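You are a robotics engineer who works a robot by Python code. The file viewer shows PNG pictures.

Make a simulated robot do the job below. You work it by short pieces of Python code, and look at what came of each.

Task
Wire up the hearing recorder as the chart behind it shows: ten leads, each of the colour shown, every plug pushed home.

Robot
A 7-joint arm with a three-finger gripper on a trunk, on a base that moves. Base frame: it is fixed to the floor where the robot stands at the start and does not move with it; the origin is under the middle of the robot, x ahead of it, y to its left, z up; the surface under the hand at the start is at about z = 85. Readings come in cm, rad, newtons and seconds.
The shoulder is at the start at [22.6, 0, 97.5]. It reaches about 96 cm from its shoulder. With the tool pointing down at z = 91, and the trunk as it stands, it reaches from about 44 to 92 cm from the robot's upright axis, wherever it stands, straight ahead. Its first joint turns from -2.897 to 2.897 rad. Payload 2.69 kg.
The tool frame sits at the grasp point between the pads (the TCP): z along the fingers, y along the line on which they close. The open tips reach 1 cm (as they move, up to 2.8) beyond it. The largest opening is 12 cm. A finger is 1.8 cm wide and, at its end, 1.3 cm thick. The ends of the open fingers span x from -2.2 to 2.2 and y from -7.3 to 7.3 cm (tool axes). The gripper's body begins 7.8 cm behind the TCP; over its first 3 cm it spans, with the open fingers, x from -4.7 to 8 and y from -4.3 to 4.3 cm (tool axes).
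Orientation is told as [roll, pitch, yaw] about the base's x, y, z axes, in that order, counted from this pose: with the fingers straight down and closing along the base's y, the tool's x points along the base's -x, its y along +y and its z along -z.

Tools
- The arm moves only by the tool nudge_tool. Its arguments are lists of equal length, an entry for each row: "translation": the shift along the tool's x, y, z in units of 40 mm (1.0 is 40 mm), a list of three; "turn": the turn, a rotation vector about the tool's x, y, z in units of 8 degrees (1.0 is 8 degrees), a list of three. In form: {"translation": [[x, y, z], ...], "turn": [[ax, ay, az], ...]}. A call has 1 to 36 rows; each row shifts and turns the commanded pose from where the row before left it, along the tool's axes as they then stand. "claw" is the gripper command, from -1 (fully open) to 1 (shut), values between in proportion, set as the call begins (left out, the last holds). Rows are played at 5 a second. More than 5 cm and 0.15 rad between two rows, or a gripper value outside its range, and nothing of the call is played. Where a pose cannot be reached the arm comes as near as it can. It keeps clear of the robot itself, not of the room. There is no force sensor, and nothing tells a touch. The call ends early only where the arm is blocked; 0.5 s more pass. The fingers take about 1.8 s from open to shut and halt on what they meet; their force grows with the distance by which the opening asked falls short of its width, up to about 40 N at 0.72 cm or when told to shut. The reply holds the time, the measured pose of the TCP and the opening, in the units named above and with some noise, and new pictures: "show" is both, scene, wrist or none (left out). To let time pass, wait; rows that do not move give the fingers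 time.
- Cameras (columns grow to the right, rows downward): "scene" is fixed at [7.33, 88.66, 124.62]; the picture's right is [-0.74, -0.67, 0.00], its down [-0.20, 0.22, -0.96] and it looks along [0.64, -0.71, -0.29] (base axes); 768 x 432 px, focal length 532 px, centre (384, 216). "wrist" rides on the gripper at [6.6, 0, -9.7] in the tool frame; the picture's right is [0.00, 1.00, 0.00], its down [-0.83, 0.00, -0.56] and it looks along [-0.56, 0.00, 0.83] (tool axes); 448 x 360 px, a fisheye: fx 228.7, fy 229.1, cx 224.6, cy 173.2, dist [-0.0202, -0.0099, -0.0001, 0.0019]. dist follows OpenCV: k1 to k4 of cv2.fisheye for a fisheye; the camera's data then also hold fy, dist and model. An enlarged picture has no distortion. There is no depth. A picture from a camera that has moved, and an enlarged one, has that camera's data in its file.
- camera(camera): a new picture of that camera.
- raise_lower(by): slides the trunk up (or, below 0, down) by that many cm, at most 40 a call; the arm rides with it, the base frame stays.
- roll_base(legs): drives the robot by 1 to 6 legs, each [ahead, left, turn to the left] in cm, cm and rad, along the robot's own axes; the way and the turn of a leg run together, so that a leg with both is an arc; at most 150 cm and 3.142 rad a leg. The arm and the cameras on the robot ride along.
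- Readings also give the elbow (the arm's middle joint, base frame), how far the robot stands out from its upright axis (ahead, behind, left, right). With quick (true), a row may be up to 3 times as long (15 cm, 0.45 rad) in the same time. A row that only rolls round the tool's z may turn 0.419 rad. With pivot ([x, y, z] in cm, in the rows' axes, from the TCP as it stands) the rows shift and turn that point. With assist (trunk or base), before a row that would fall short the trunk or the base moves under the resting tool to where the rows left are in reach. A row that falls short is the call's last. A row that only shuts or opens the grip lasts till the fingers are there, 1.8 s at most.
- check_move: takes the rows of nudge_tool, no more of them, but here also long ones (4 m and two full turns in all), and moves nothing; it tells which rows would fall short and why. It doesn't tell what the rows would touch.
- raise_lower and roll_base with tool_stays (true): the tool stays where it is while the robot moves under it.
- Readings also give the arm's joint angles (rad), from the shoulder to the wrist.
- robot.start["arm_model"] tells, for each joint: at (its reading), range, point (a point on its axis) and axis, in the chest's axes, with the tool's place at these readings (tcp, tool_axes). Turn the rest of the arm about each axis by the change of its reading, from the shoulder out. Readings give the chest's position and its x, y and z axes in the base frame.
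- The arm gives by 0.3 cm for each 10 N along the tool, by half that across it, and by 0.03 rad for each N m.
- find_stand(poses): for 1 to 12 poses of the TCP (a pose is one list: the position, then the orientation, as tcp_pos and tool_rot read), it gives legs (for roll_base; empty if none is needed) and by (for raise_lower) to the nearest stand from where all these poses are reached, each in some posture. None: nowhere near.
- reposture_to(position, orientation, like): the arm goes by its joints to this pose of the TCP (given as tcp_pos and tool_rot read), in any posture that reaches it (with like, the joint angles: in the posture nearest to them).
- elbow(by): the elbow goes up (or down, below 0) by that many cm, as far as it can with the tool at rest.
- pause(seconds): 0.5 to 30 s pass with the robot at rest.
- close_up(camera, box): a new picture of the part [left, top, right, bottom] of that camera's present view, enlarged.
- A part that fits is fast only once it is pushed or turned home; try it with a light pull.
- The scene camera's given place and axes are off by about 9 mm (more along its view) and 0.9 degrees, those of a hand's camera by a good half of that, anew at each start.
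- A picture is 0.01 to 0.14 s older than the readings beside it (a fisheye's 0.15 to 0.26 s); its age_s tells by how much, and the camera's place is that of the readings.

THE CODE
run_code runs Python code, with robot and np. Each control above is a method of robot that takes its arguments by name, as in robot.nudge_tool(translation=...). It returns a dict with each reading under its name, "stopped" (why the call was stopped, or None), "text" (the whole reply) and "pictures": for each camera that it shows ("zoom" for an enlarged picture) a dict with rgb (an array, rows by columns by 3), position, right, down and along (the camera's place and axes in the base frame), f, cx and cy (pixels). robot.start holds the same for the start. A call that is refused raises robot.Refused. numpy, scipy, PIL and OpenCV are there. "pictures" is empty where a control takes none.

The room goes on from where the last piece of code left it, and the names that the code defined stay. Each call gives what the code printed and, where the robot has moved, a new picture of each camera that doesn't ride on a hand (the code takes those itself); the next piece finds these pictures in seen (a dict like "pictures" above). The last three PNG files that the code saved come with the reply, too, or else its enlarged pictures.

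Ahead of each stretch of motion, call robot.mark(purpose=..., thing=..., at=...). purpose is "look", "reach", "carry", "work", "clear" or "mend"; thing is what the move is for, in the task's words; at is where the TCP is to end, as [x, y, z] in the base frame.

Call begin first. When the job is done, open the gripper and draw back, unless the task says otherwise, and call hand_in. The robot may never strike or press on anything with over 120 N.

Request:
begin()

```text
The code runs in /workdir/runs/start0.
time_s: 0.0
tcp_pos: [59.39, -22.19, 99.99]
tool_rot: [0.001, 0.0, -0.002]
width: 12.01
joint angles: [-0.419, 1.871, 1.108, 1.799, 1.148, 1.927, 1.613]
elbow: [55.03, 10.7, 109.83]
trunk travel left (down, up): [-55.2, 6.1]
robot x, y, heading: [0.18, -0.15, -0.0]
stands out: [64.7, 30.6, 30.6, 30.6]
chest position: [12.71, -0.0, 97.58]
chest axes: [[1.0, 0.0, 0.0], [0.0, 1.0, 0.0], [0.0, 0.0, 1.0]]
at 0 s; pictures: scene
```

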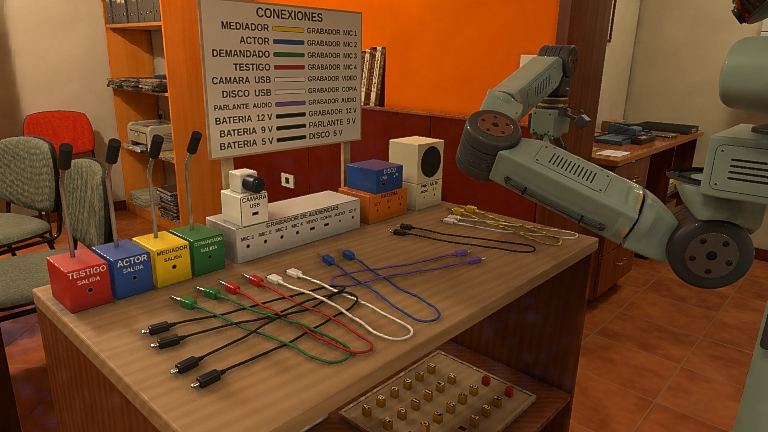

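```python
print(robot.start.keys())
print(robot.start['text'])
print(robot.start['arm_model'])
from PIL import Image
def sv(p,name): Image.fromarray(p['rgb']).save(name)
r=robot.close_up(camera='scene',box=[190,0,380,170]); print(r['text']); sv(r['pictures']['zoom'],'a.png')
r=robot.close_up(camera='scene',box=[200,120,460,280]); sv(r['pictures']['zoom'],'b.png')
r=robot.camera(camera='wrist'); sv(r['pictures']['wrist'],'c.png'); print({k:v for k,v in r['pictures']['wrist'].items() if k!='rgb'})
```

```text
dict_keys(['stopped', 'text', 'time_s', 'tcp_pos', 'tool_rot', 'width', 'joint angles', 'elbow', 'trunk travel left (down, up)', 'robot x, y, heading', 'stands out', 'chest position', 'chest axes', 'pictures', 'arm_model'])
time_s: 0.0
tcp_pos: [59.39, -22.19, 99.99]
tool_rot: [0.001, 0.0, -0.002]
width: 12.01
joint angles: [-0.419, 1.871, 1.108, 1.799, 1.148, 1.927, 1.613]
elbow: [55.03, 10.7, 109.83]
trunk travel left (down, up): [-55.2, 6.1]
robot x, y, heading: [0.18, -0.15, -0.0]
stands out: [64.7, 30.6, 30.6, 30.6]
chest position: [12.71, -0.0, 97.58]
chest axes: [[1.0, 0.0, 0.0], [0.0, 1.0, 0.0], [0.0, 0.0, 1.0]]
{'at': [-0.41905, 1.87082, 1.10828, 1.79943, 1.14825, 1.92597, 1.61338], 'range': [[-2.86234, 2.86234], [-1.15192, 2.16421], [-2.56563, 2.56563], [0.03491, 2.56563], [-2.86234, 2.86234], [-2.00713, 2.00713], [-3.00197, 3.00197]], 'point': [[10.0, 0.0, 10.0], [10.0, 0.0, 0.0], [19.43, 4.2, 3.19], [42.28, 10.92, 12.14], [45.93, 0.77, 17.51], [46.9, -22.16, 26.04], [46.9, -22.16, 19.04]], 'axis': [[0.0, 0.0, -1.0], [0.4069, -0.9135, 0.0], [0.8727, 0.3887, 0.2955], [0.4232, -0.3, -0.8549], [0.0396, -0.9366, 0.3483], [0.9991, 0.0423, 0.0001], [0.0001, -0.0005, -1.0]], 'slides': [False, False, False, False, False, False, False], 'tcp': [46.9, -22.17, 2.5],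 'tool_axes': [[-1.0, 0.0003, -0.0001], [0.0003, 1.0, -0.0005], [0.0001, -0.0005, -1.0]]}
2.54 times; it has an f, cx and cy of its own
{'position': array([ 52.91, -22.25, 109.59]), 'right': array([-3.e-03,  1.e+00,  5.e-04]), 'down': array([0.8306, 0.0023, 0.5569]), 'along': array([ 0.5569,  0.0021, -0.8306]), 'f': 228.7, 'cx': 224.6, 'cy': 173.2, 'fy': 229.1, 'dist': array([-0.0202, -0.0099, -0.0001,  0.0019]), 'model': 'fisheye', 'age_s': 0.23}
at 0 s; pictures: a.png, b.png, c.png
```

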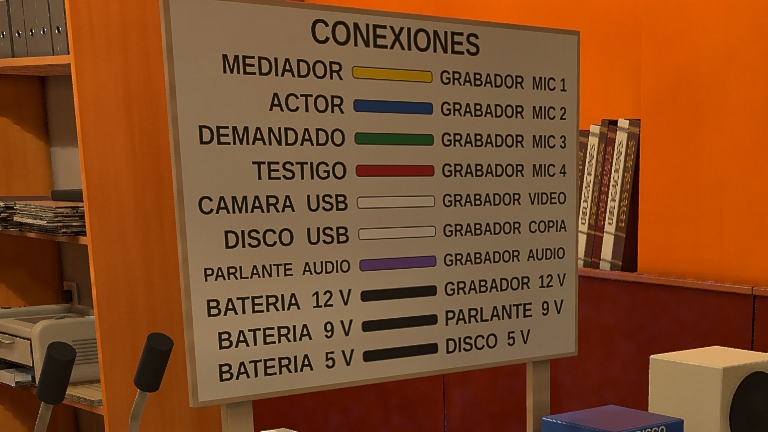

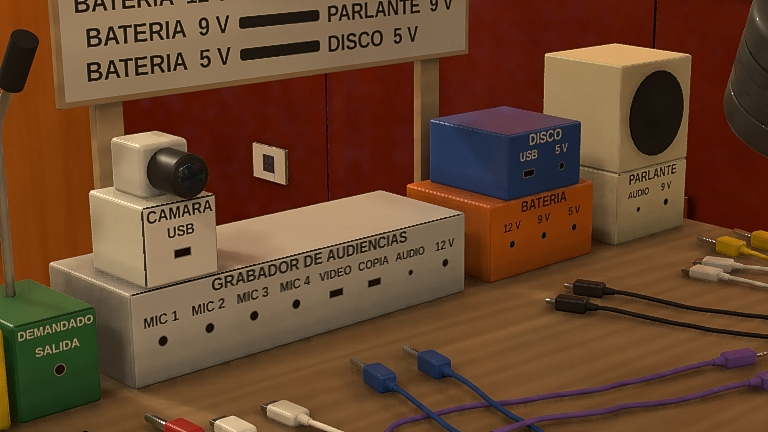

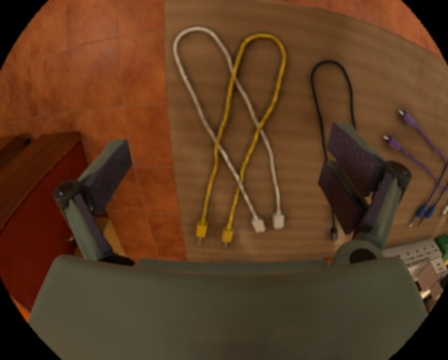

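```python
r=robot.close_up(camera='scene',box=[120,250,400,408]); sv(r['pictures']['zoom'],'a.png')
r=robot.close_up(camera='scene',box=[370,180,600,310]); sv(r['pictures']['zoom'],'b.png')
r=robot.close_up(camera='scene',box=[30,190,250,320]); sv(r['pictures']['zoom'],'c.png'); print({k:v for k,v in r['pictures']['zoom'].items() if k!='rgb'})
print({k:v for k,v in robot.start['pictures']['scene'].items() if k!='rgb'})
```

```text
{'position': array([  7.33,  88.66, 124.62]), 'right': array([-0.739 , -0.6737,  0.    ]), 'down': array([-0.1985,  0.2178, -0.9556]), 'along': array([ 0.6438, -0.7062, -0.2947]), 'f': 1768.1, 'cx': 1194.8, 'cy': 86.4, 'age_s': 0.1}
{'position': array([  7.33,  88.66, 124.62]), 'right': array([-0.739 , -0.6737,  0.    ]), 'down': array([-0.1985,  0.2178, -0.9556]), 'along': array([ 0.6438, -0.7062, -0.2947]), 'f': 532.1, 'cx': 384.0, 'cy': 216.0, 'age_s': 0.1}
at 0 s; pictures: a.png, b.png, c.png
```

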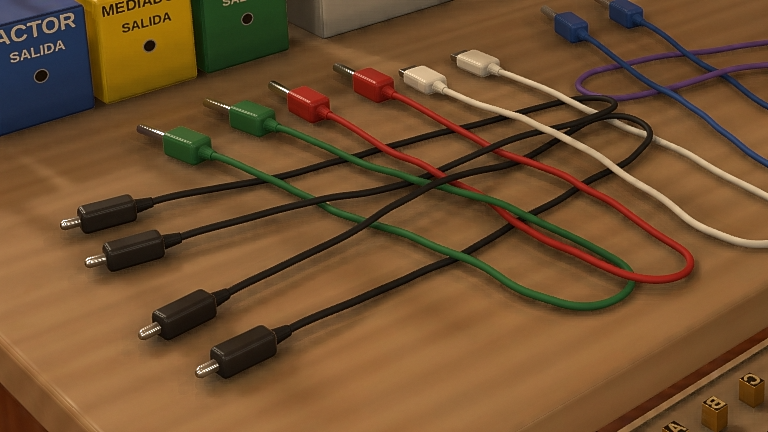

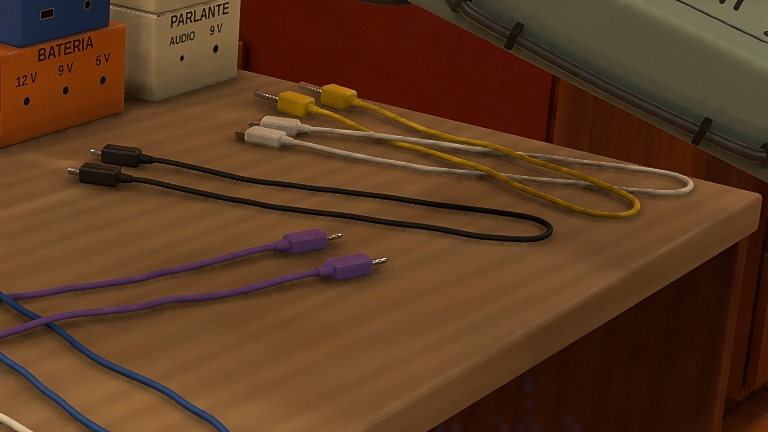

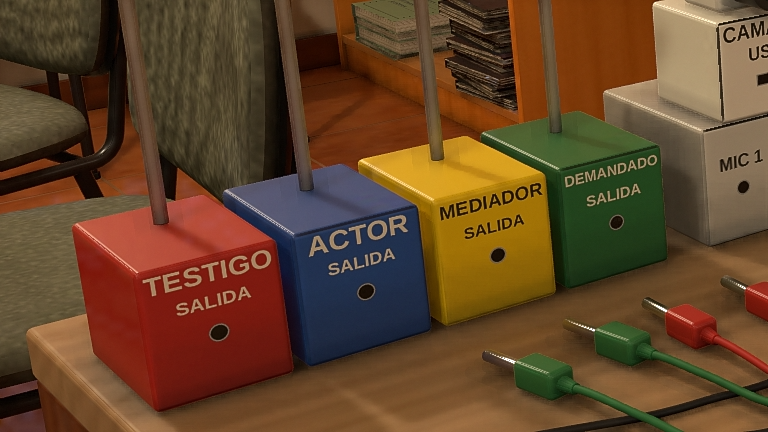

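```python
import cv2
S0=robot.start['pictures']['scene']
def ray(p,u,v):
    if p.get('model')=='fisheye':
        K=np.array([[p['f'],0,p['cx']],[0,p['fy'],p['cy']],[0,0,1.]])
        x,y=cv2.fisheye.undistortPoints(np.array([[[u,v]]],float),K,np.array(p['dist'],float))[0,0]
    else:
        x=(u-p['cx'])/p['f']; y=(v-p['cy'])/p.get('fy',p['f'])
    d=np.array(p['along'])+x*np.array(p['right'])+y*np.array(p['down'])
    return np.array(p['position'],float),d/np.linalg.norm(d)
def onz(p,u,v,z):
    o,d=ray(p,u,v); return o+d*(z-o[2])/d[2]
def onx(p,u,v,x):
    o,d=ray(p,u,v); return o+d*(x-o[0])/d[0]
np.set_printoptions(precision=2,suppress=True,linewidth=160)
for n,(u,v) in dict(tblFL=(33,292),tblFR=(440,200),tblNR=(598,238),tblN2=(300,418),redL=(75,313),redR=(113,301),blueR=(154,289),yelR=(192,278),grnR=(225,268),recL=(240,263),recR=(360,228),batL=(370,224),batR=(407,212),spkL=(417,210),spkR=(441,204)).items():
    print(n,onz(S0,u,v,85))
for n,(u,v) in dict(g1=(188,303),g2=(212,293),r1=(232,288),r2=(256,281),w1=(275,279),w2=(294,273),b1=(328,260),b2=(348,255),k1=(159,328),k2=(169,341),k3=(187,364),k4=(209,378),p1=(462,253),p2=(474,260),k5=(399,232),k6=(406,227),w3=(449,221),w4=(454,218),y1=(458,211),y2=(471,209)).items():
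    print(n,onz(S0,u,v,85.7))
r=robot.close_up(camera='wrist',box=[150,150,380,280]); sv(r['pictures']['zoom'],'a.png');print({k:v for k,v in r['pictures']['zoom'].items() if k!='rgb'})
r=robot.close_up(camera='wrist',box=[330,80,448,260]); sv(r['pictures']['zoom'],'b.png')
```

```text
tblFL [108.67  67.46  85.  ]
tblFR [ 92.54 -28.08  85.  ]
tblNR [ 47.44 -26.11  85.  ]
tblN2 [48.62 57.5  85.  ]
redL [94.93 65.4  85.  ]
redR [94.87 59.58 85.  ]
blueR [94.42 52.83 85.  ]
yelR [93.91 45.95 85.  ]
grnR [93.62 39.29 85.  ]
recL [93.68 35.92 85.  ]
recR [91.6   4.61 85.  ]
batL [91.97  0.82 85.  ]
batR [ 91.85 -12.89  85.  ]
spkL [ 91.09 -16.06  85.  ]
spkR [ 89.88 -24.95  85.  ]
g1 [83.59 52.2  85.7 ]
g2 [84.09 47.59 85.7 ]
r1 [83.34 44.21 85.7 ]
r2 [82.75 39.7  85.7 ]
w1 [80.97 36.9  85.7 ]
w2 [80.6 32.9 85.7]
b1 [80.77 24.37 85.7 ]
b2 [79.81 19.87 85.7 ]
k1 [79.11 59.19 85.7 ]
k2 [74.48 59.96 85.7 ]
k3 [67.2  61.15 85.7 ]
k4 [62.25 60.86 85.7 ]
p1 [63.55  3.54 85.7 ]
p2 [59.65  5.12 85.7 ]
k5 [81.58  2.18 85.7 ]
k6 [82.72 -1.64 85.7 ]
w3 [ 78.03 -12.13  85.7 ]
w4 [ 78.55 -14.94  85.7 ]
y1 [ 81.28 -20.58  85.7 ]
y2 [ 79.83 -24.35  85.7 ]
{'position': array([ 52.91, -22.25, 109.59]), 'right': array([-0.,  1.,  0.]), 'down': array([0.83, 0.  , 0.56]), 'along': array([ 0.56,  0.  , -0.83]), 'f': 347.4, 'cx': 128.4, 'cy': 135.5, 'age_s': 0.23}
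at 0 s; pictures: a.png, b.png
```

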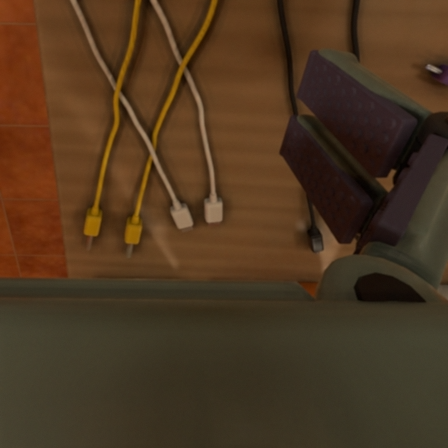

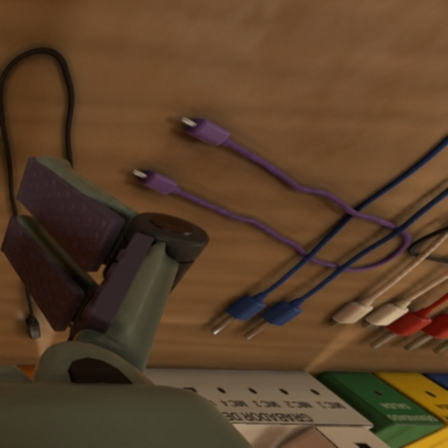

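```python
def mosaic(box=(0,108,640,432),Z=6):
    l,t,r_,b=box
    W,H=768//Z,432//Z
    img=np.zeros(((b-t)*Z,(r_-l)*Z,3),np.uint8)
    for y in range(t,b,H):
        for x in range(l,r_,W):
            x0=min(x,768-W);y0=min(y,432-H)
            p=robot.close_up(camera='scene',box=[x0,y0,x0+W,y0+H])['pictures']['zoom']
            a=p['rgb']; X=(x0-l)*Z;Y=(y0-t)*Z
            h=min(a.shape[0],img.shape[0]-Y);w=min(a.shape[1],img.shape[1]-X)
            img[Y:Y+h,X:X+w]=a[:h,:w]
            last=(p,X,Y)
    p,X,Y=last
    q=dict(p); q['rgb']=img; q['cx']=p['cx']+X; q['cy']=p['cy']+Y
    return q
import time
t=time.time(); M0=mosaic(); print(time.time()-t, M0['f'],M0['cx'],M0['cy'],M0['rgb'].shape)
sv(M0,'M0.png')
def proj(p,P):
    P=np.atleast_2d(P)-np.array(p['position'])
    x=P@np.array(p['right']);y=P@np.array(p['down']);z=P@np.array(p['along'])
    if p.get('model')=='fisheye':
        r=np.hypot(x,y);th=np.arctan2(r,z);k=p['dist']
        td=th*(1+k[0]*th**2+k[1]*th**4+k[2]*th**6+k[3]*th**8)
        s=td/np.maximum(r,1e-9)
        return np.c_[p['cx']+p['f']*x*s,p['cy']+p['fy']*y*s]
    return np.c_[p['cx']+p['f']*x/z,p['cy']+p.get('fy',p['f'])*y/z]
def topdown(p,z=85.3,xr=(44,104),yr=(-32,72),s=14,grid=True):
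    xs=np.arange(xr[1],xr[0],-1/s);ys=np.arange(yr[1],yr[0],-1/s)
    Y,X=np.meshgrid(ys,xs)
    uv=proj(p,np.c_[X.ravel(),Y.ravel(),np.full(X.size,z)]).astype(np.float32)
    im=cv2.remap(p['rgb'],uv[:,0].reshape(X.shape),uv[:,1].reshape(X.shape),cv2.INTER_LINEAR)
    if grid:
        st=10 if s<25 else 2
        for x in range(int(np.ceil(xr[0]/st))*st,int(xr[1])+1,st):
            r=int(round((xr[1]-x)*s)); cv2.line(im,(0,r),(12,r),(255,255,0),1); cv2.putText(im,str(x),(14,r+4),0,0.45,(255,255,0),1)
            for y in range(int(np.ceil(yr[0]/st))*st,int(yr[1])+1,st):
                c=int(round((yr[1]-y)*s)); cv2.drawMarker(im,(c,r),(0,255,255),cv2.MARKER_CROSS,5,1)
        for y in range(int(np.ceil(yr[0]/st))*st,int(yr[1])+1,st):
            c=int(round((yr[1]-y)*s)); cv2.putText(im,str(y),(c-8,12),0,0.45,(255,255,0),1)
    return im
Image.fromarray(topdown(M0)).save('a.png')
```

```text
25.001891613006592 3192.4 2304.0 648.0 (1944, 3840, 3)
at 0 s; pictures: a.png
```

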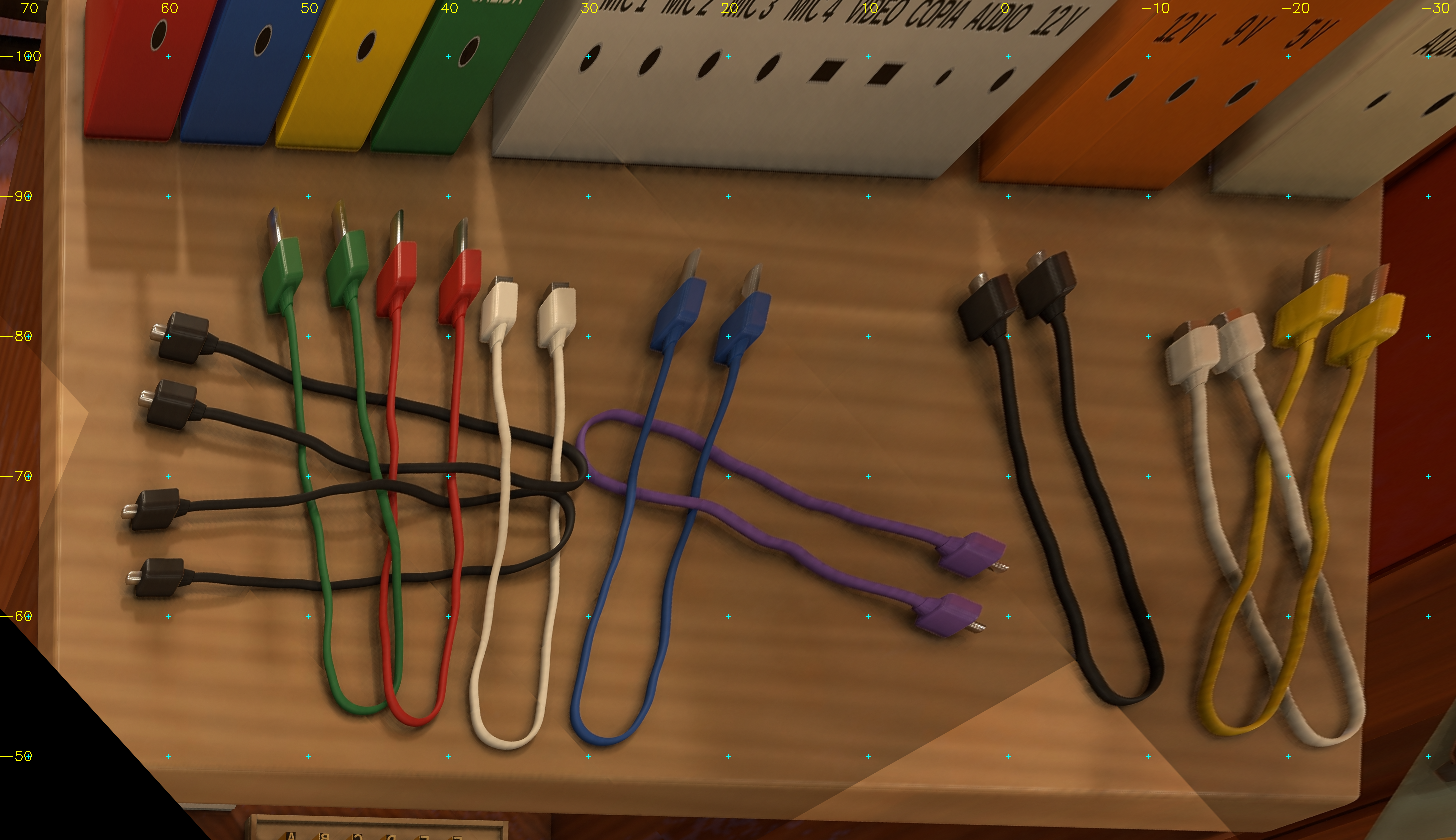

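```python
def crop(M,box,name,Z=6,org=(0,108),up=1):
    l,t,r_,b=box
    im=M['rgb'][(t-org[1])*Z:(b-org[1])*Z,(l-org[0])*Z:(r_-org[0])*Z]
    if up!=1: im=cv2.resize(im,None,fx=up,fy=up,interpolation=cv2.INTER_CUBIC)
    Image.fromarray(im).save(name)
crop(M0,(130,255,390,400),'a.png')
crop(M0,(215,180,455,285),'b.png')
crop(M0,(380,190,600,280),'c.png')
```

```text
at 0 s; pictures: a.png, b.png, c.png
```

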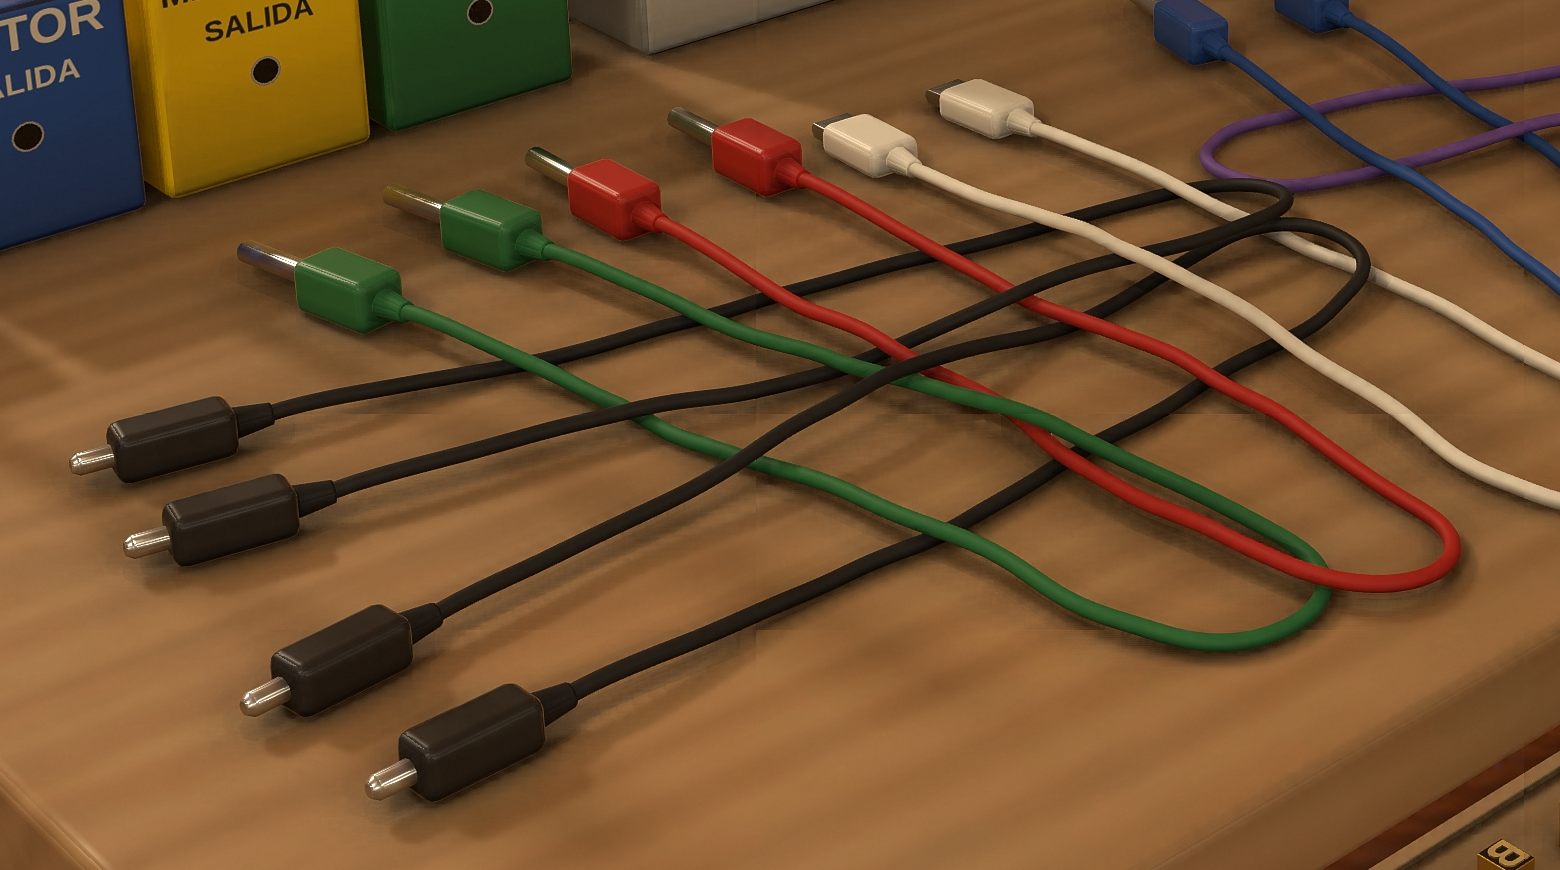

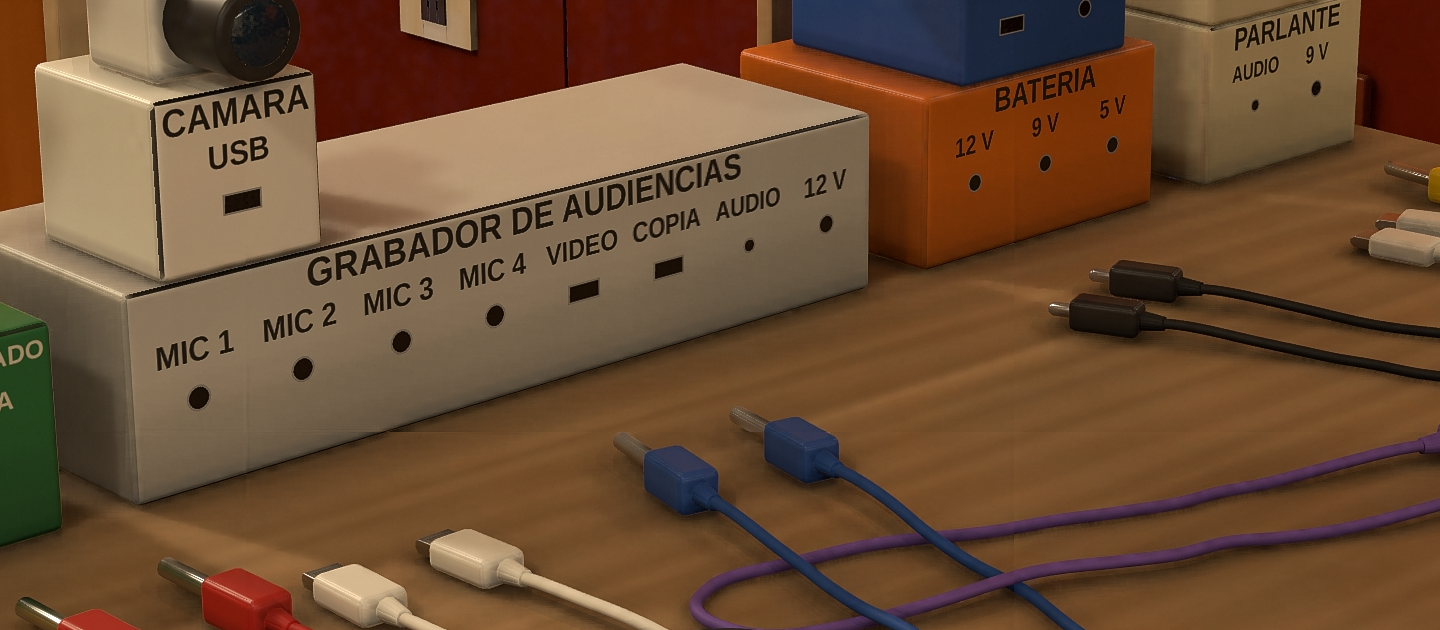

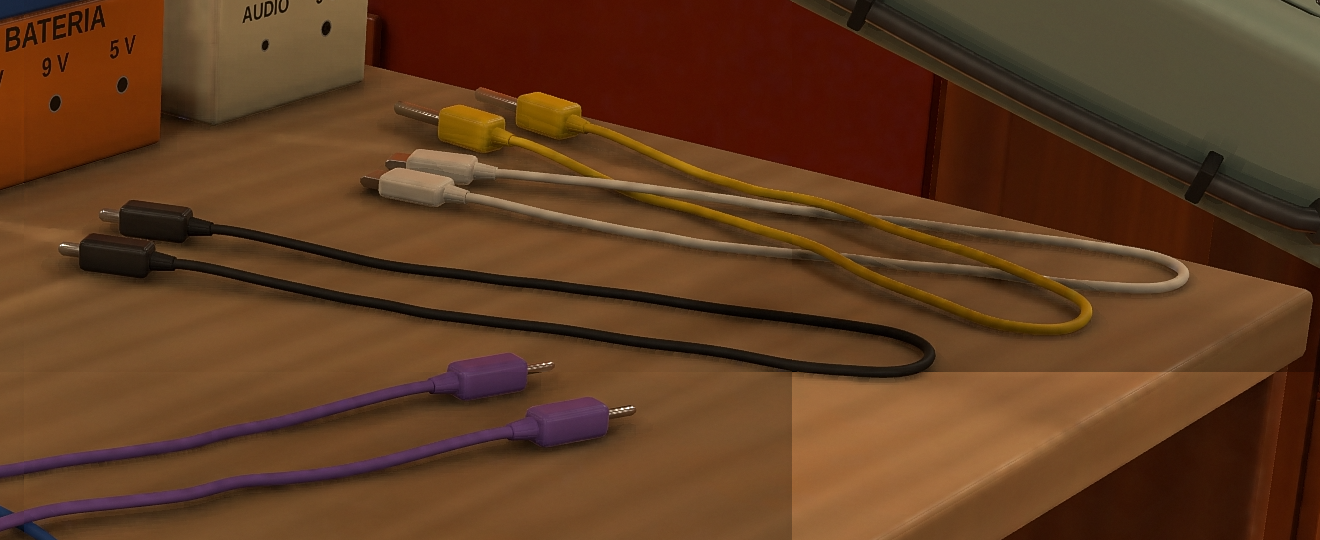

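```python
def cu(box,cam='wrist'):
    return robot.close_up(camera=cam,box=[int(b) for b in box])['pictures']['zoom']
zl=cu([50,125,150,245]); zr=cu([305,115,425,245])
for z in (zl,zr): print(z['rgb'].shape,{k:v for k,v in z.items() if k!='rgb'})
Image.fromarray(cv2.resize(np.hstack([zl['rgb'],zr['rgb']]),None,fx=2,fy=2,interpolation=cv2.INTER_CUBIC)).save('a.png')
z=cu([470,30,640,170],'scene'); Image.fromarray(cv2.resize(z['rgb'],None,fx=2,fy=2,interpolation=cv2.INTER_CUBIC)).save('b.png')
crop(M0,(30,108,290,325),'c.png')
```

```text
(448, 448, 3) {'position': array([ 52.91, -22.25, 109.59]), 'right': array([-0.,  1.,  0.]), 'down': array([0.83, 0.  , 0.56]), 'along': array([ 0.56,  0.  , -0.83]), 'f': 638.5, 'cx': 662.3, 'cy': 176.6, 'age_s': 0.23}
(448, 448, 3) {'position': array([ 52.91, -22.25, 109.59]), 'right': array([-0.,  1.,  0.]), 'down': array([0.83, 0.  , 0.56]), 'along': array([ 0.56,  0.  , -0.83]), 'f': 465.3, 'cx': -171.3, 'cy': 200.7, 'age_s': 0.23}
at 0 s; pictures: a.png, b.png, c.png
```

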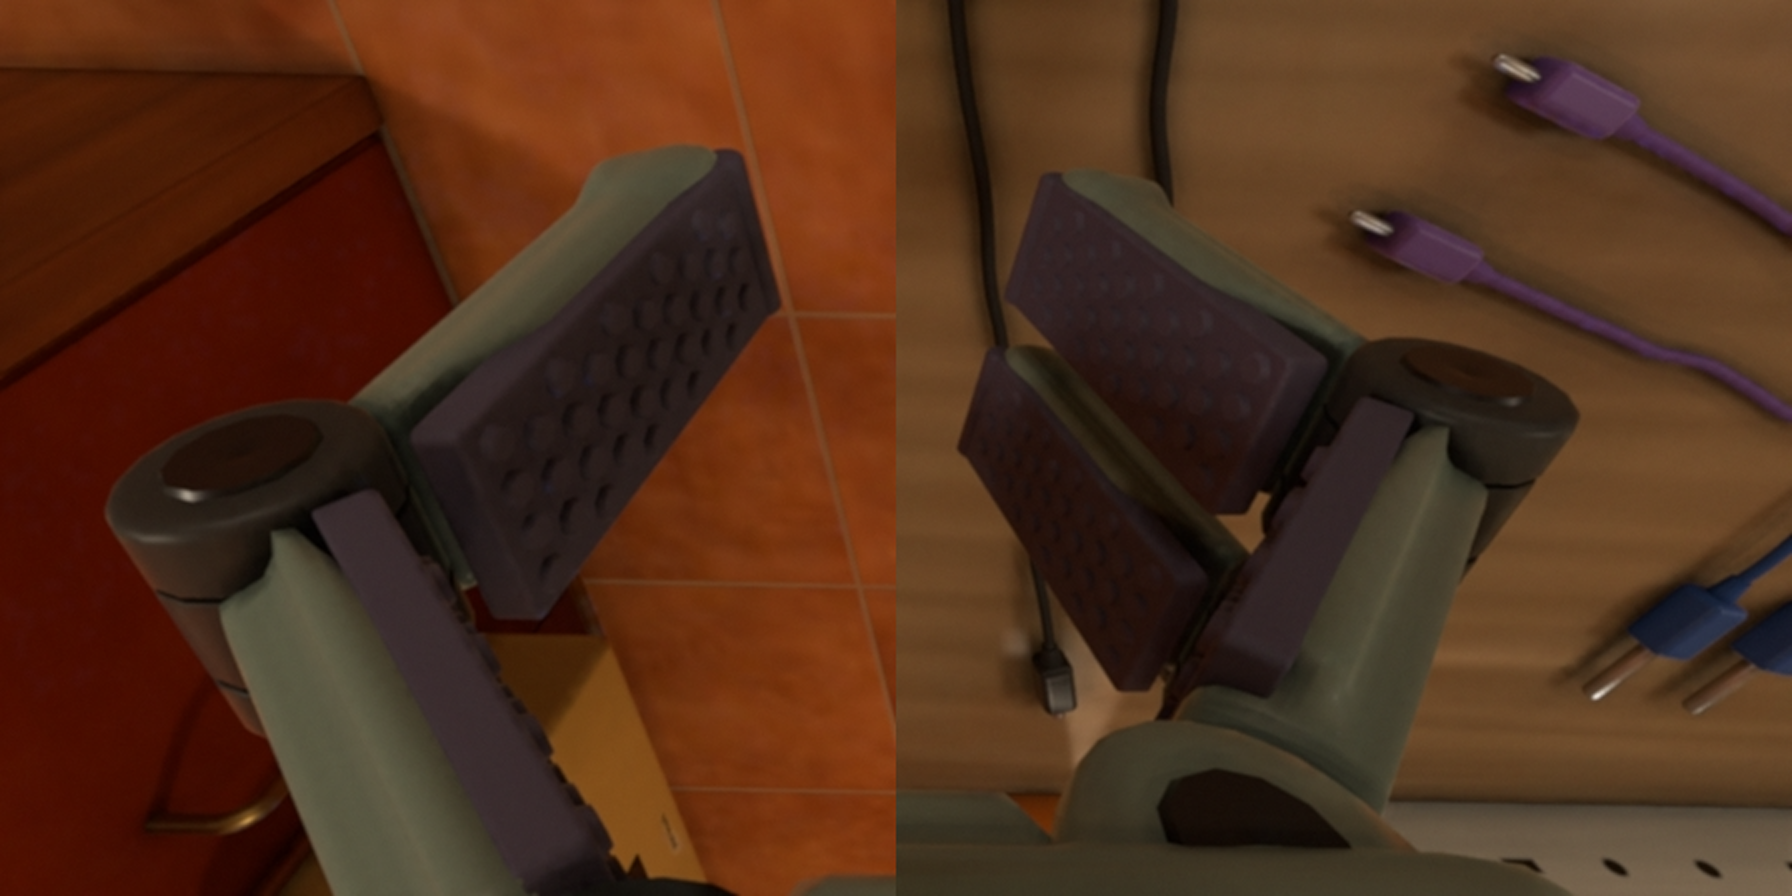

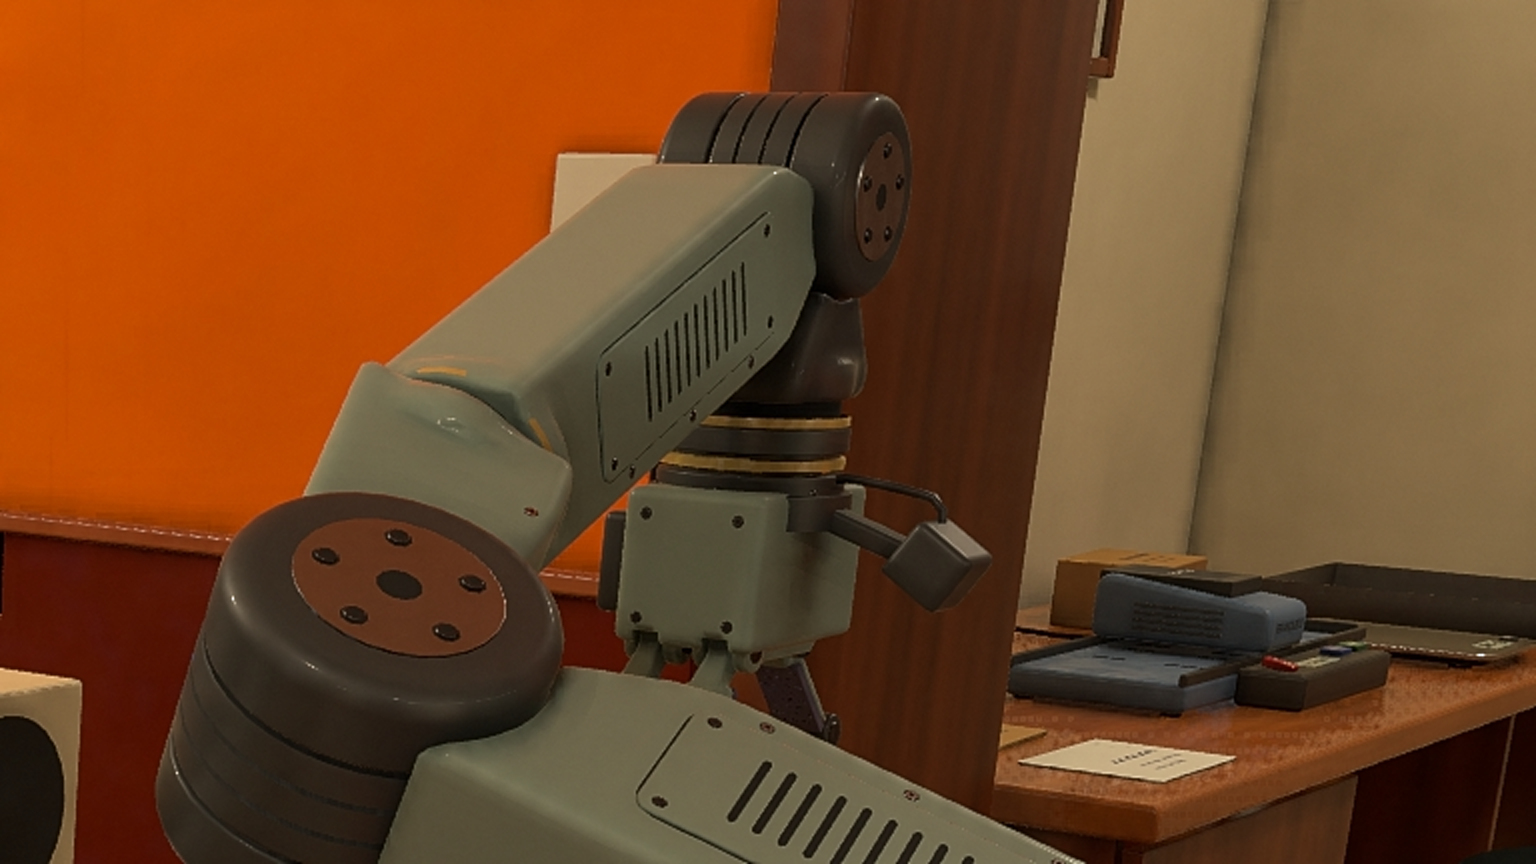

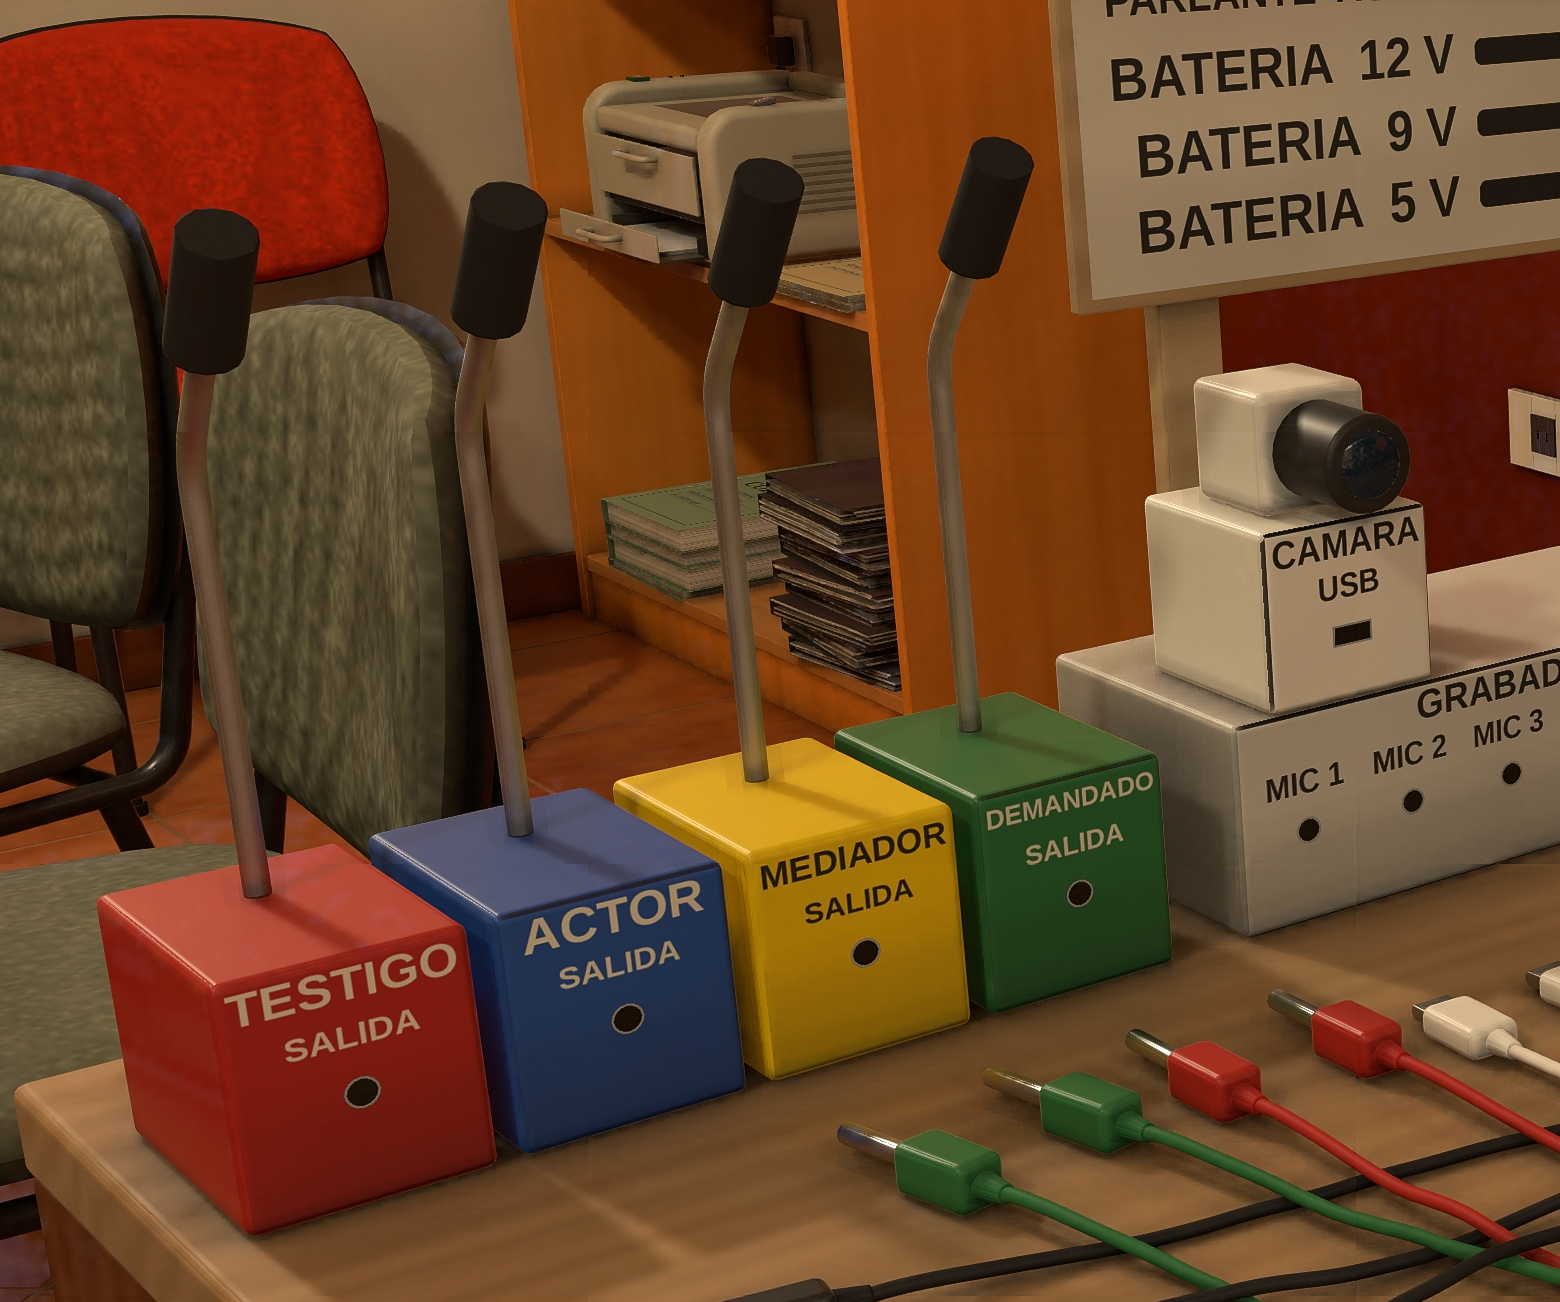

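```python
from scipy.spatial.transform import Rotation as Rot
from scipy.optimize import least_squares
R0=np.diag([-1.,1,-1])
def Rof(rpy): return Rot.from_euler('xyz',rpy).as_matrix()@R0
def rpyof(R): return Rot.from_matrix(R@R0.T).as_euler('xyz')
st=robot.start
Rt=Rof(st['tool_rot']); pt=np.array(st['tcp_pos'])
print('cam in tool',Rt.T@(zl['position']-pt), Rt.T@zl['right'],Rt.T@zl['down'],Rt.T@zl['along'])
def intool(p,u,v,y):
    o,d=ray(p,u,v); o=Rt.T@(o-pt); d=Rt.T@d
    return o+d*(y-o[1])/d[1]
for n,(u,v) in dict(tr=(741,155),tf=(781,307),br=(455,448),bf=(540,618)).items(): print('L',n,intool(zl,u/2,v/2,-6.0))
for n,(u,v) in dict(tr=(1045,177),tf=(1006,300),br=(1288,372),bf=(1205,512),tr2=(992,352),tf2=(959,448),br2=(1180,575),bf2=(1122,688)).items(): print('R',n,intool(zr,(u-896)/2,v/2,6.0))
# wrist/scene consistency
W0=robot.camera(camera='wrist')['pictures']['wrist']
for n,(u,v) in dict(e1=(166,5),e2=(170,130),e3=(186,258),n1=(200,0),n2=(300,4),n3=(400,35),y1=(227,235),y2=(202,230),w4=(259,225),w3=(279,221),p1=(394,144),p2=(408,118)).items(): print(n,onz(W0,u,v,85 if n[0] in 'en' else 85.8))
```

```text
cam in tool [ 6.48 -0.06 -9.6 ] [0. 1. 0.] [-0.83  0.   -0.56] [-0.56  0.    0.83]
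L tr [ 0.87 -6.    2.35]
L tf [-0.94 -6.    2.32]
L br [ 1.04 -6.   -2.69]
L bf [-0.63 -6.   -2.66]
R tr [2.43 6.   1.45]
R tf [0.72 6.   1.47]
R br [ 2.45  6.   -3.1 ]
R bf [ 0.86  6.   -3.  ]
R tr2 [-0.06  6.    1.42]
R tf2 [-1.77  6.    1.5 ]
R br2 [ 0.13  6.   -3.08]
R bf2 [-1.51  6.   -3.1 ]
e1 [ 48.68 -28.26  85.  ]
e2 [ 63.27 -28.67  85.  ]
e3 [ 88.47 -29.35  85.  ]
n1 [ 48.44 -24.73  85.  ]
n2 [ 48.22 -14.41  85.  ]
n3 [48.35 -0.09 85.  ]
y1 [ 80.59 -21.77  85.8 ]
y2 [ 79.45 -25.66  85.8 ]
w4 [ 78.33 -16.92  85.8 ]
w3 [ 77.57 -13.9   85.8 ]
p1 [63.75  2.15 85.8 ]
p2 [59.46  3.57 85.8 ]
at 0 s; pictures: none, as the robot has not moved
```

```python
AM=st['arm_model']
q0=np.array(AM['at']);QR=np.array(AM['range']);PT=np.array(AM['point']);AX=np.array(AM['axis']);AX/=np.linalg.norm(AX,axis=1)[:,None]
def fk(q):
    R=np.eye(3);t=np.zeros(3);pts=[]
    for i in range(7):
        pts.append(R@PT[i]+t)
        Ri=Rot.from_rotvec(AX[i]*(q[i]-q0[i])).as_matrix()
        t=t+R@(PT[i]-Ri@PT[i]);R=R@Ri
    return R@np.array(AM['tcp'])+t,R@np.array(AM['tool_axes']).T,np.array(pts)
def Rtool(yaw,tilt,roll=0):
    # plug axis heading yaw (deg), tool leaned so that the fingers point ahead by tilt (deg)
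    return Rot.from_euler('z',yaw,degrees=True).as_matrix()@Rot.from_euler('x',roll,degrees=True).as_matrix()@Rot.from_euler('y',-tilt,degrees=True).as_matrix()@R0
print(Rtool(0,16))
def ik(p,R,chest,qs=q0,w=0.02):
    def f(q):
        a,b,_=fk(q)
        return np.r_[a+chest-p,30*Rot.from_matrix(b@R.T).as_rotvec(),w*(q-qs)]
    s=least_squares(f,np.clip(qs,QR[:,0]+.031,QR[:,1]-.031),bounds=(QR[:,0]+.03,QR[:,1]-.03))
    return s.x,np.linalg.norm(s.fun[:6]),fk(s.x)[2][3]+chest
poses={'testigo':([90,62,91],0),'mic1':([89,32,91],0),'12v':([88,6,91],0),'parl':([87,-23,91],0),'k2':([74.5,59,88.3],90),'k3':([67,60,88.3],90),'p1':([63.7,3.5,88.3],-100),'p2':([59.5,4.5,88.3],-100),'y2':([78,-25.7,88.3],0),'high':([68,-22,125],0),'mid':([65,15,88.3],90),'mid2':([65,15,88.3],0)}
for b in [(10,18,0),(10,18,5),(5,18,5),(8,22,5)]:
    print('base',b)
    for n,(p,yaw) in poses.items():
        q,e,el=ik(np.array(p,float),Rtool(yaw,16),np.array([12.6+b[0],b[1],97.5+b[2]]))
        print('  ',n,q,round(e,2),el)
```

```text
[[-0.96  0.    0.28]
 [ 0.    1.    0.  ]
 [-0.28  0.   -0.96]]
base (10, 18, 0)
   testigo [-1.3   1.75  1.41  1.27  1.57  1.43  2.97] 7.9 [ 45.46  51.08 104.48]
   mic1 [-1.09  1.67  1.25  1.64  1.59  1.64  2.58] 0.0 [ 52.14  48.06 102.32]
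   12v [-0.63  1.76  1.33  1.7   1.59  1.65  2.06] 0.0 [ 63.03  35.95 105.28]
   parl [0.14 1.82 1.5  1.1  1.64 1.65 1.91] 0.0 [ 66.56   9.66 106.76]
   k2 [-1.49  1.75  1.41  1.57  1.67  1.75  1.51] 0.0 [ 38.89  52.92 104.55]
   k3 [-1.69  1.7   1.33  1.76  1.68  1.8   1.53] 0.0 [ 31.71  53.75 102.96]
   p1 [-0.59  1.29  0.92  2.39  1.32  1.98  2.97] 6.09 [63.45 35.18 89.66]
   p2 [-0.63  1.27  0.89  2.47  1.25  1.98  2.97] 3.84 [62.49 36.43 88.81]
   y2 [0.13 1.8  1.49 1.38 1.64 1.67 1.64] 0.0 [ 66.8    9.82 105.98]
   high [0.12 2.13 1.02 1.23 1.48 1.98 1.69] 9.07 [ 61.5   11.6  118.29]
   mid [-0.98  2.02  1.34  2.28  1.15  1.71  0.24] 0.0 [ 53.35  42.62 113.98]
   mid2 [-1.07  1.54  1.05  2.5   1.45  1.86  1.74] 0.0 [52.47 48.22 97.96]
base (10, 18, 5)
   testigo [-1.31  1.73  1.51  1.29  1.57  1.34  2.97] 7.4 [ 45.19  51.41 108.3 ]
   mic1 [-1.11  1.63  1.34  1.69  1.64  1.56  2.56] 0.0 [ 51.49  48.71 105.45]
   12v [-0.65  1.71  1.4   1.75  1.65  1.59  2.03] 0.0 [ 63.1   36.64 108.08]
   parl [0.12 1.76 1.54 1.16 1.68 1.6  1.87] 0.0 [ 67.31  10.4  109.28]
   k2 [-1.5   1.7   1.49  1.61  1.71  1.68  1.48] 0.0 [ 38.49  53.33 107.61]
   k3 [-1.71  1.67  1.43  1.81  1.72  1.71  1.5 ] 0.0 [ 31.1   53.92 106.52]
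   p1 [-0.61  1.21  1.03  2.45  1.45  1.98  2.97] 7.03 [62.46 35.19 91.48]
   p2 [-0.66  1.18  1.01  2.54  1.39  1.98  2.97] 4.91 [61.34 36.41 90.51]
   y2 [0.12 1.73 1.54 1.42 1.7  1.62 1.6 ] 0.0 [ 67.43  10.15 108.35]
   high [0.11 2.13 1.09 1.27 1.42 1.98 1.66] 5.95 [ 61.63  11.52 123.09]
   mid [-0.94  1.92  1.44  2.33  1.28  1.7   0.18] 0.0 [ 55.36  43.13 115.11]
   mid2 [-1.04  1.32  1.15  2.54  1.65  1.98  1.77] 0.64 [53.26 46.75 95.08]
base (5, 18, 5)
   testigo [-1.19  1.74  1.56  1.16  1.57  1.3   2.97] 8.55 [ 43.94  49.7  108.58]
   mic1 [-0.99  1.66  1.38  1.49  1.63  1.52  2.64] 0.0 [ 50.03  46.13 106.28]
   12v [-0.57  1.72  1.44  1.55  1.66  1.55  2.15] 0.0 [ 59.45  34.16 108.25]
   parl [0.2  1.75 1.56 0.9  1.69 1.56 2.04] 0.0 [ 61.61   7.48 108.91]
   k2 [-1.36  1.72  1.52  1.44  1.71  1.66  1.51] 0.0 [ 38.44  52.07 108.03]
   k3 [-1.57  1.7   1.47  1.66  1.72  1.68  1.5 ] 0.0 [ 31.    53.69 107.34]
   p1 [-0.58  1.24  1.05  2.35  1.49  1.98  2.97] 9.99 [58.2  34.58 92.63]
   p2 [-0.63  1.22  1.03  2.44  1.44  1.98  2.97] 7.85 [57.2  35.83 91.81]
   y2 [0.15 1.72 1.55 1.25 1.71 1.59 1.75] 0.0 [ 62.23   9.15 108.08]
   high [0.16 2.13 1.15 1.1  1.51 1.98 1.81] 5.25 [ 56.38  10.13 122.95]
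   mid [-0.88  1.86  1.48  2.18  1.35  1.75  0.27] 0.0 [ 52.19  42.27 113.23]
   mid2 [-1.1   1.57  1.29  2.42  1.63  1.69  1.85] 0.0 [ 47.07  48.47 103.36]
base (8, 22, 5)
   testigo [-1.24  1.71  1.49  1.27  1.57  1.37  2.97] 5.75 [ 45.41  54.56 107.92]
   mic1 [-1.02  1.65  1.36  1.65  1.64  1.55  2.5 ] 0.0 [ 52.43  50.62 106.11]
   12v [-0.52  1.72  1.43  1.63  1.66  1.58  2.03] 0.0 [ 63.1   36.71 108.5 ]
   parl [0.29 1.75 1.57 0.88 1.69 1.58 1.98] 0.0 [ 63.59   8.63 108.95]
   k2 [-1.44  1.71  1.48  1.65  1.7   1.7   1.38] 0.0 [ 38.73  56.86 107.72]
   k3 [-1.65  1.67  1.43  1.85  1.71  1.73  1.39] 0.0 [ 31.36  57.93 106.6 ]
   p1 [-0.5   1.21  1.04  2.35  1.52  1.98  2.97] 7.02 [62.15 35.89 91.54]
   p2 [-0.55  1.18  1.03  2.45  1.47  1.98  2.97] 4.76 [61.22 37.08 90.51]
   y2 [0.26 1.73 1.56 1.2  1.71 1.6  1.69] 0.0 [ 64.12   9.6  108.1 ]
   high [0.28 2.13 1.17 1.06 1.53 1.98 1.76] 5.69 [ 58.27  10.7  122.88]
   mid [-0.79  1.93  1.49  2.23  1.28  1.69  0.14] 0.0 [ 56.73  43.45 115.39]
   mid2 [-0.99  1.59  1.28  2.48  1.61  1.72  1.67] 0.0 [ 53.27  50.14 104.14]
at 0 s; pictures: none, as the robot has not moved
```

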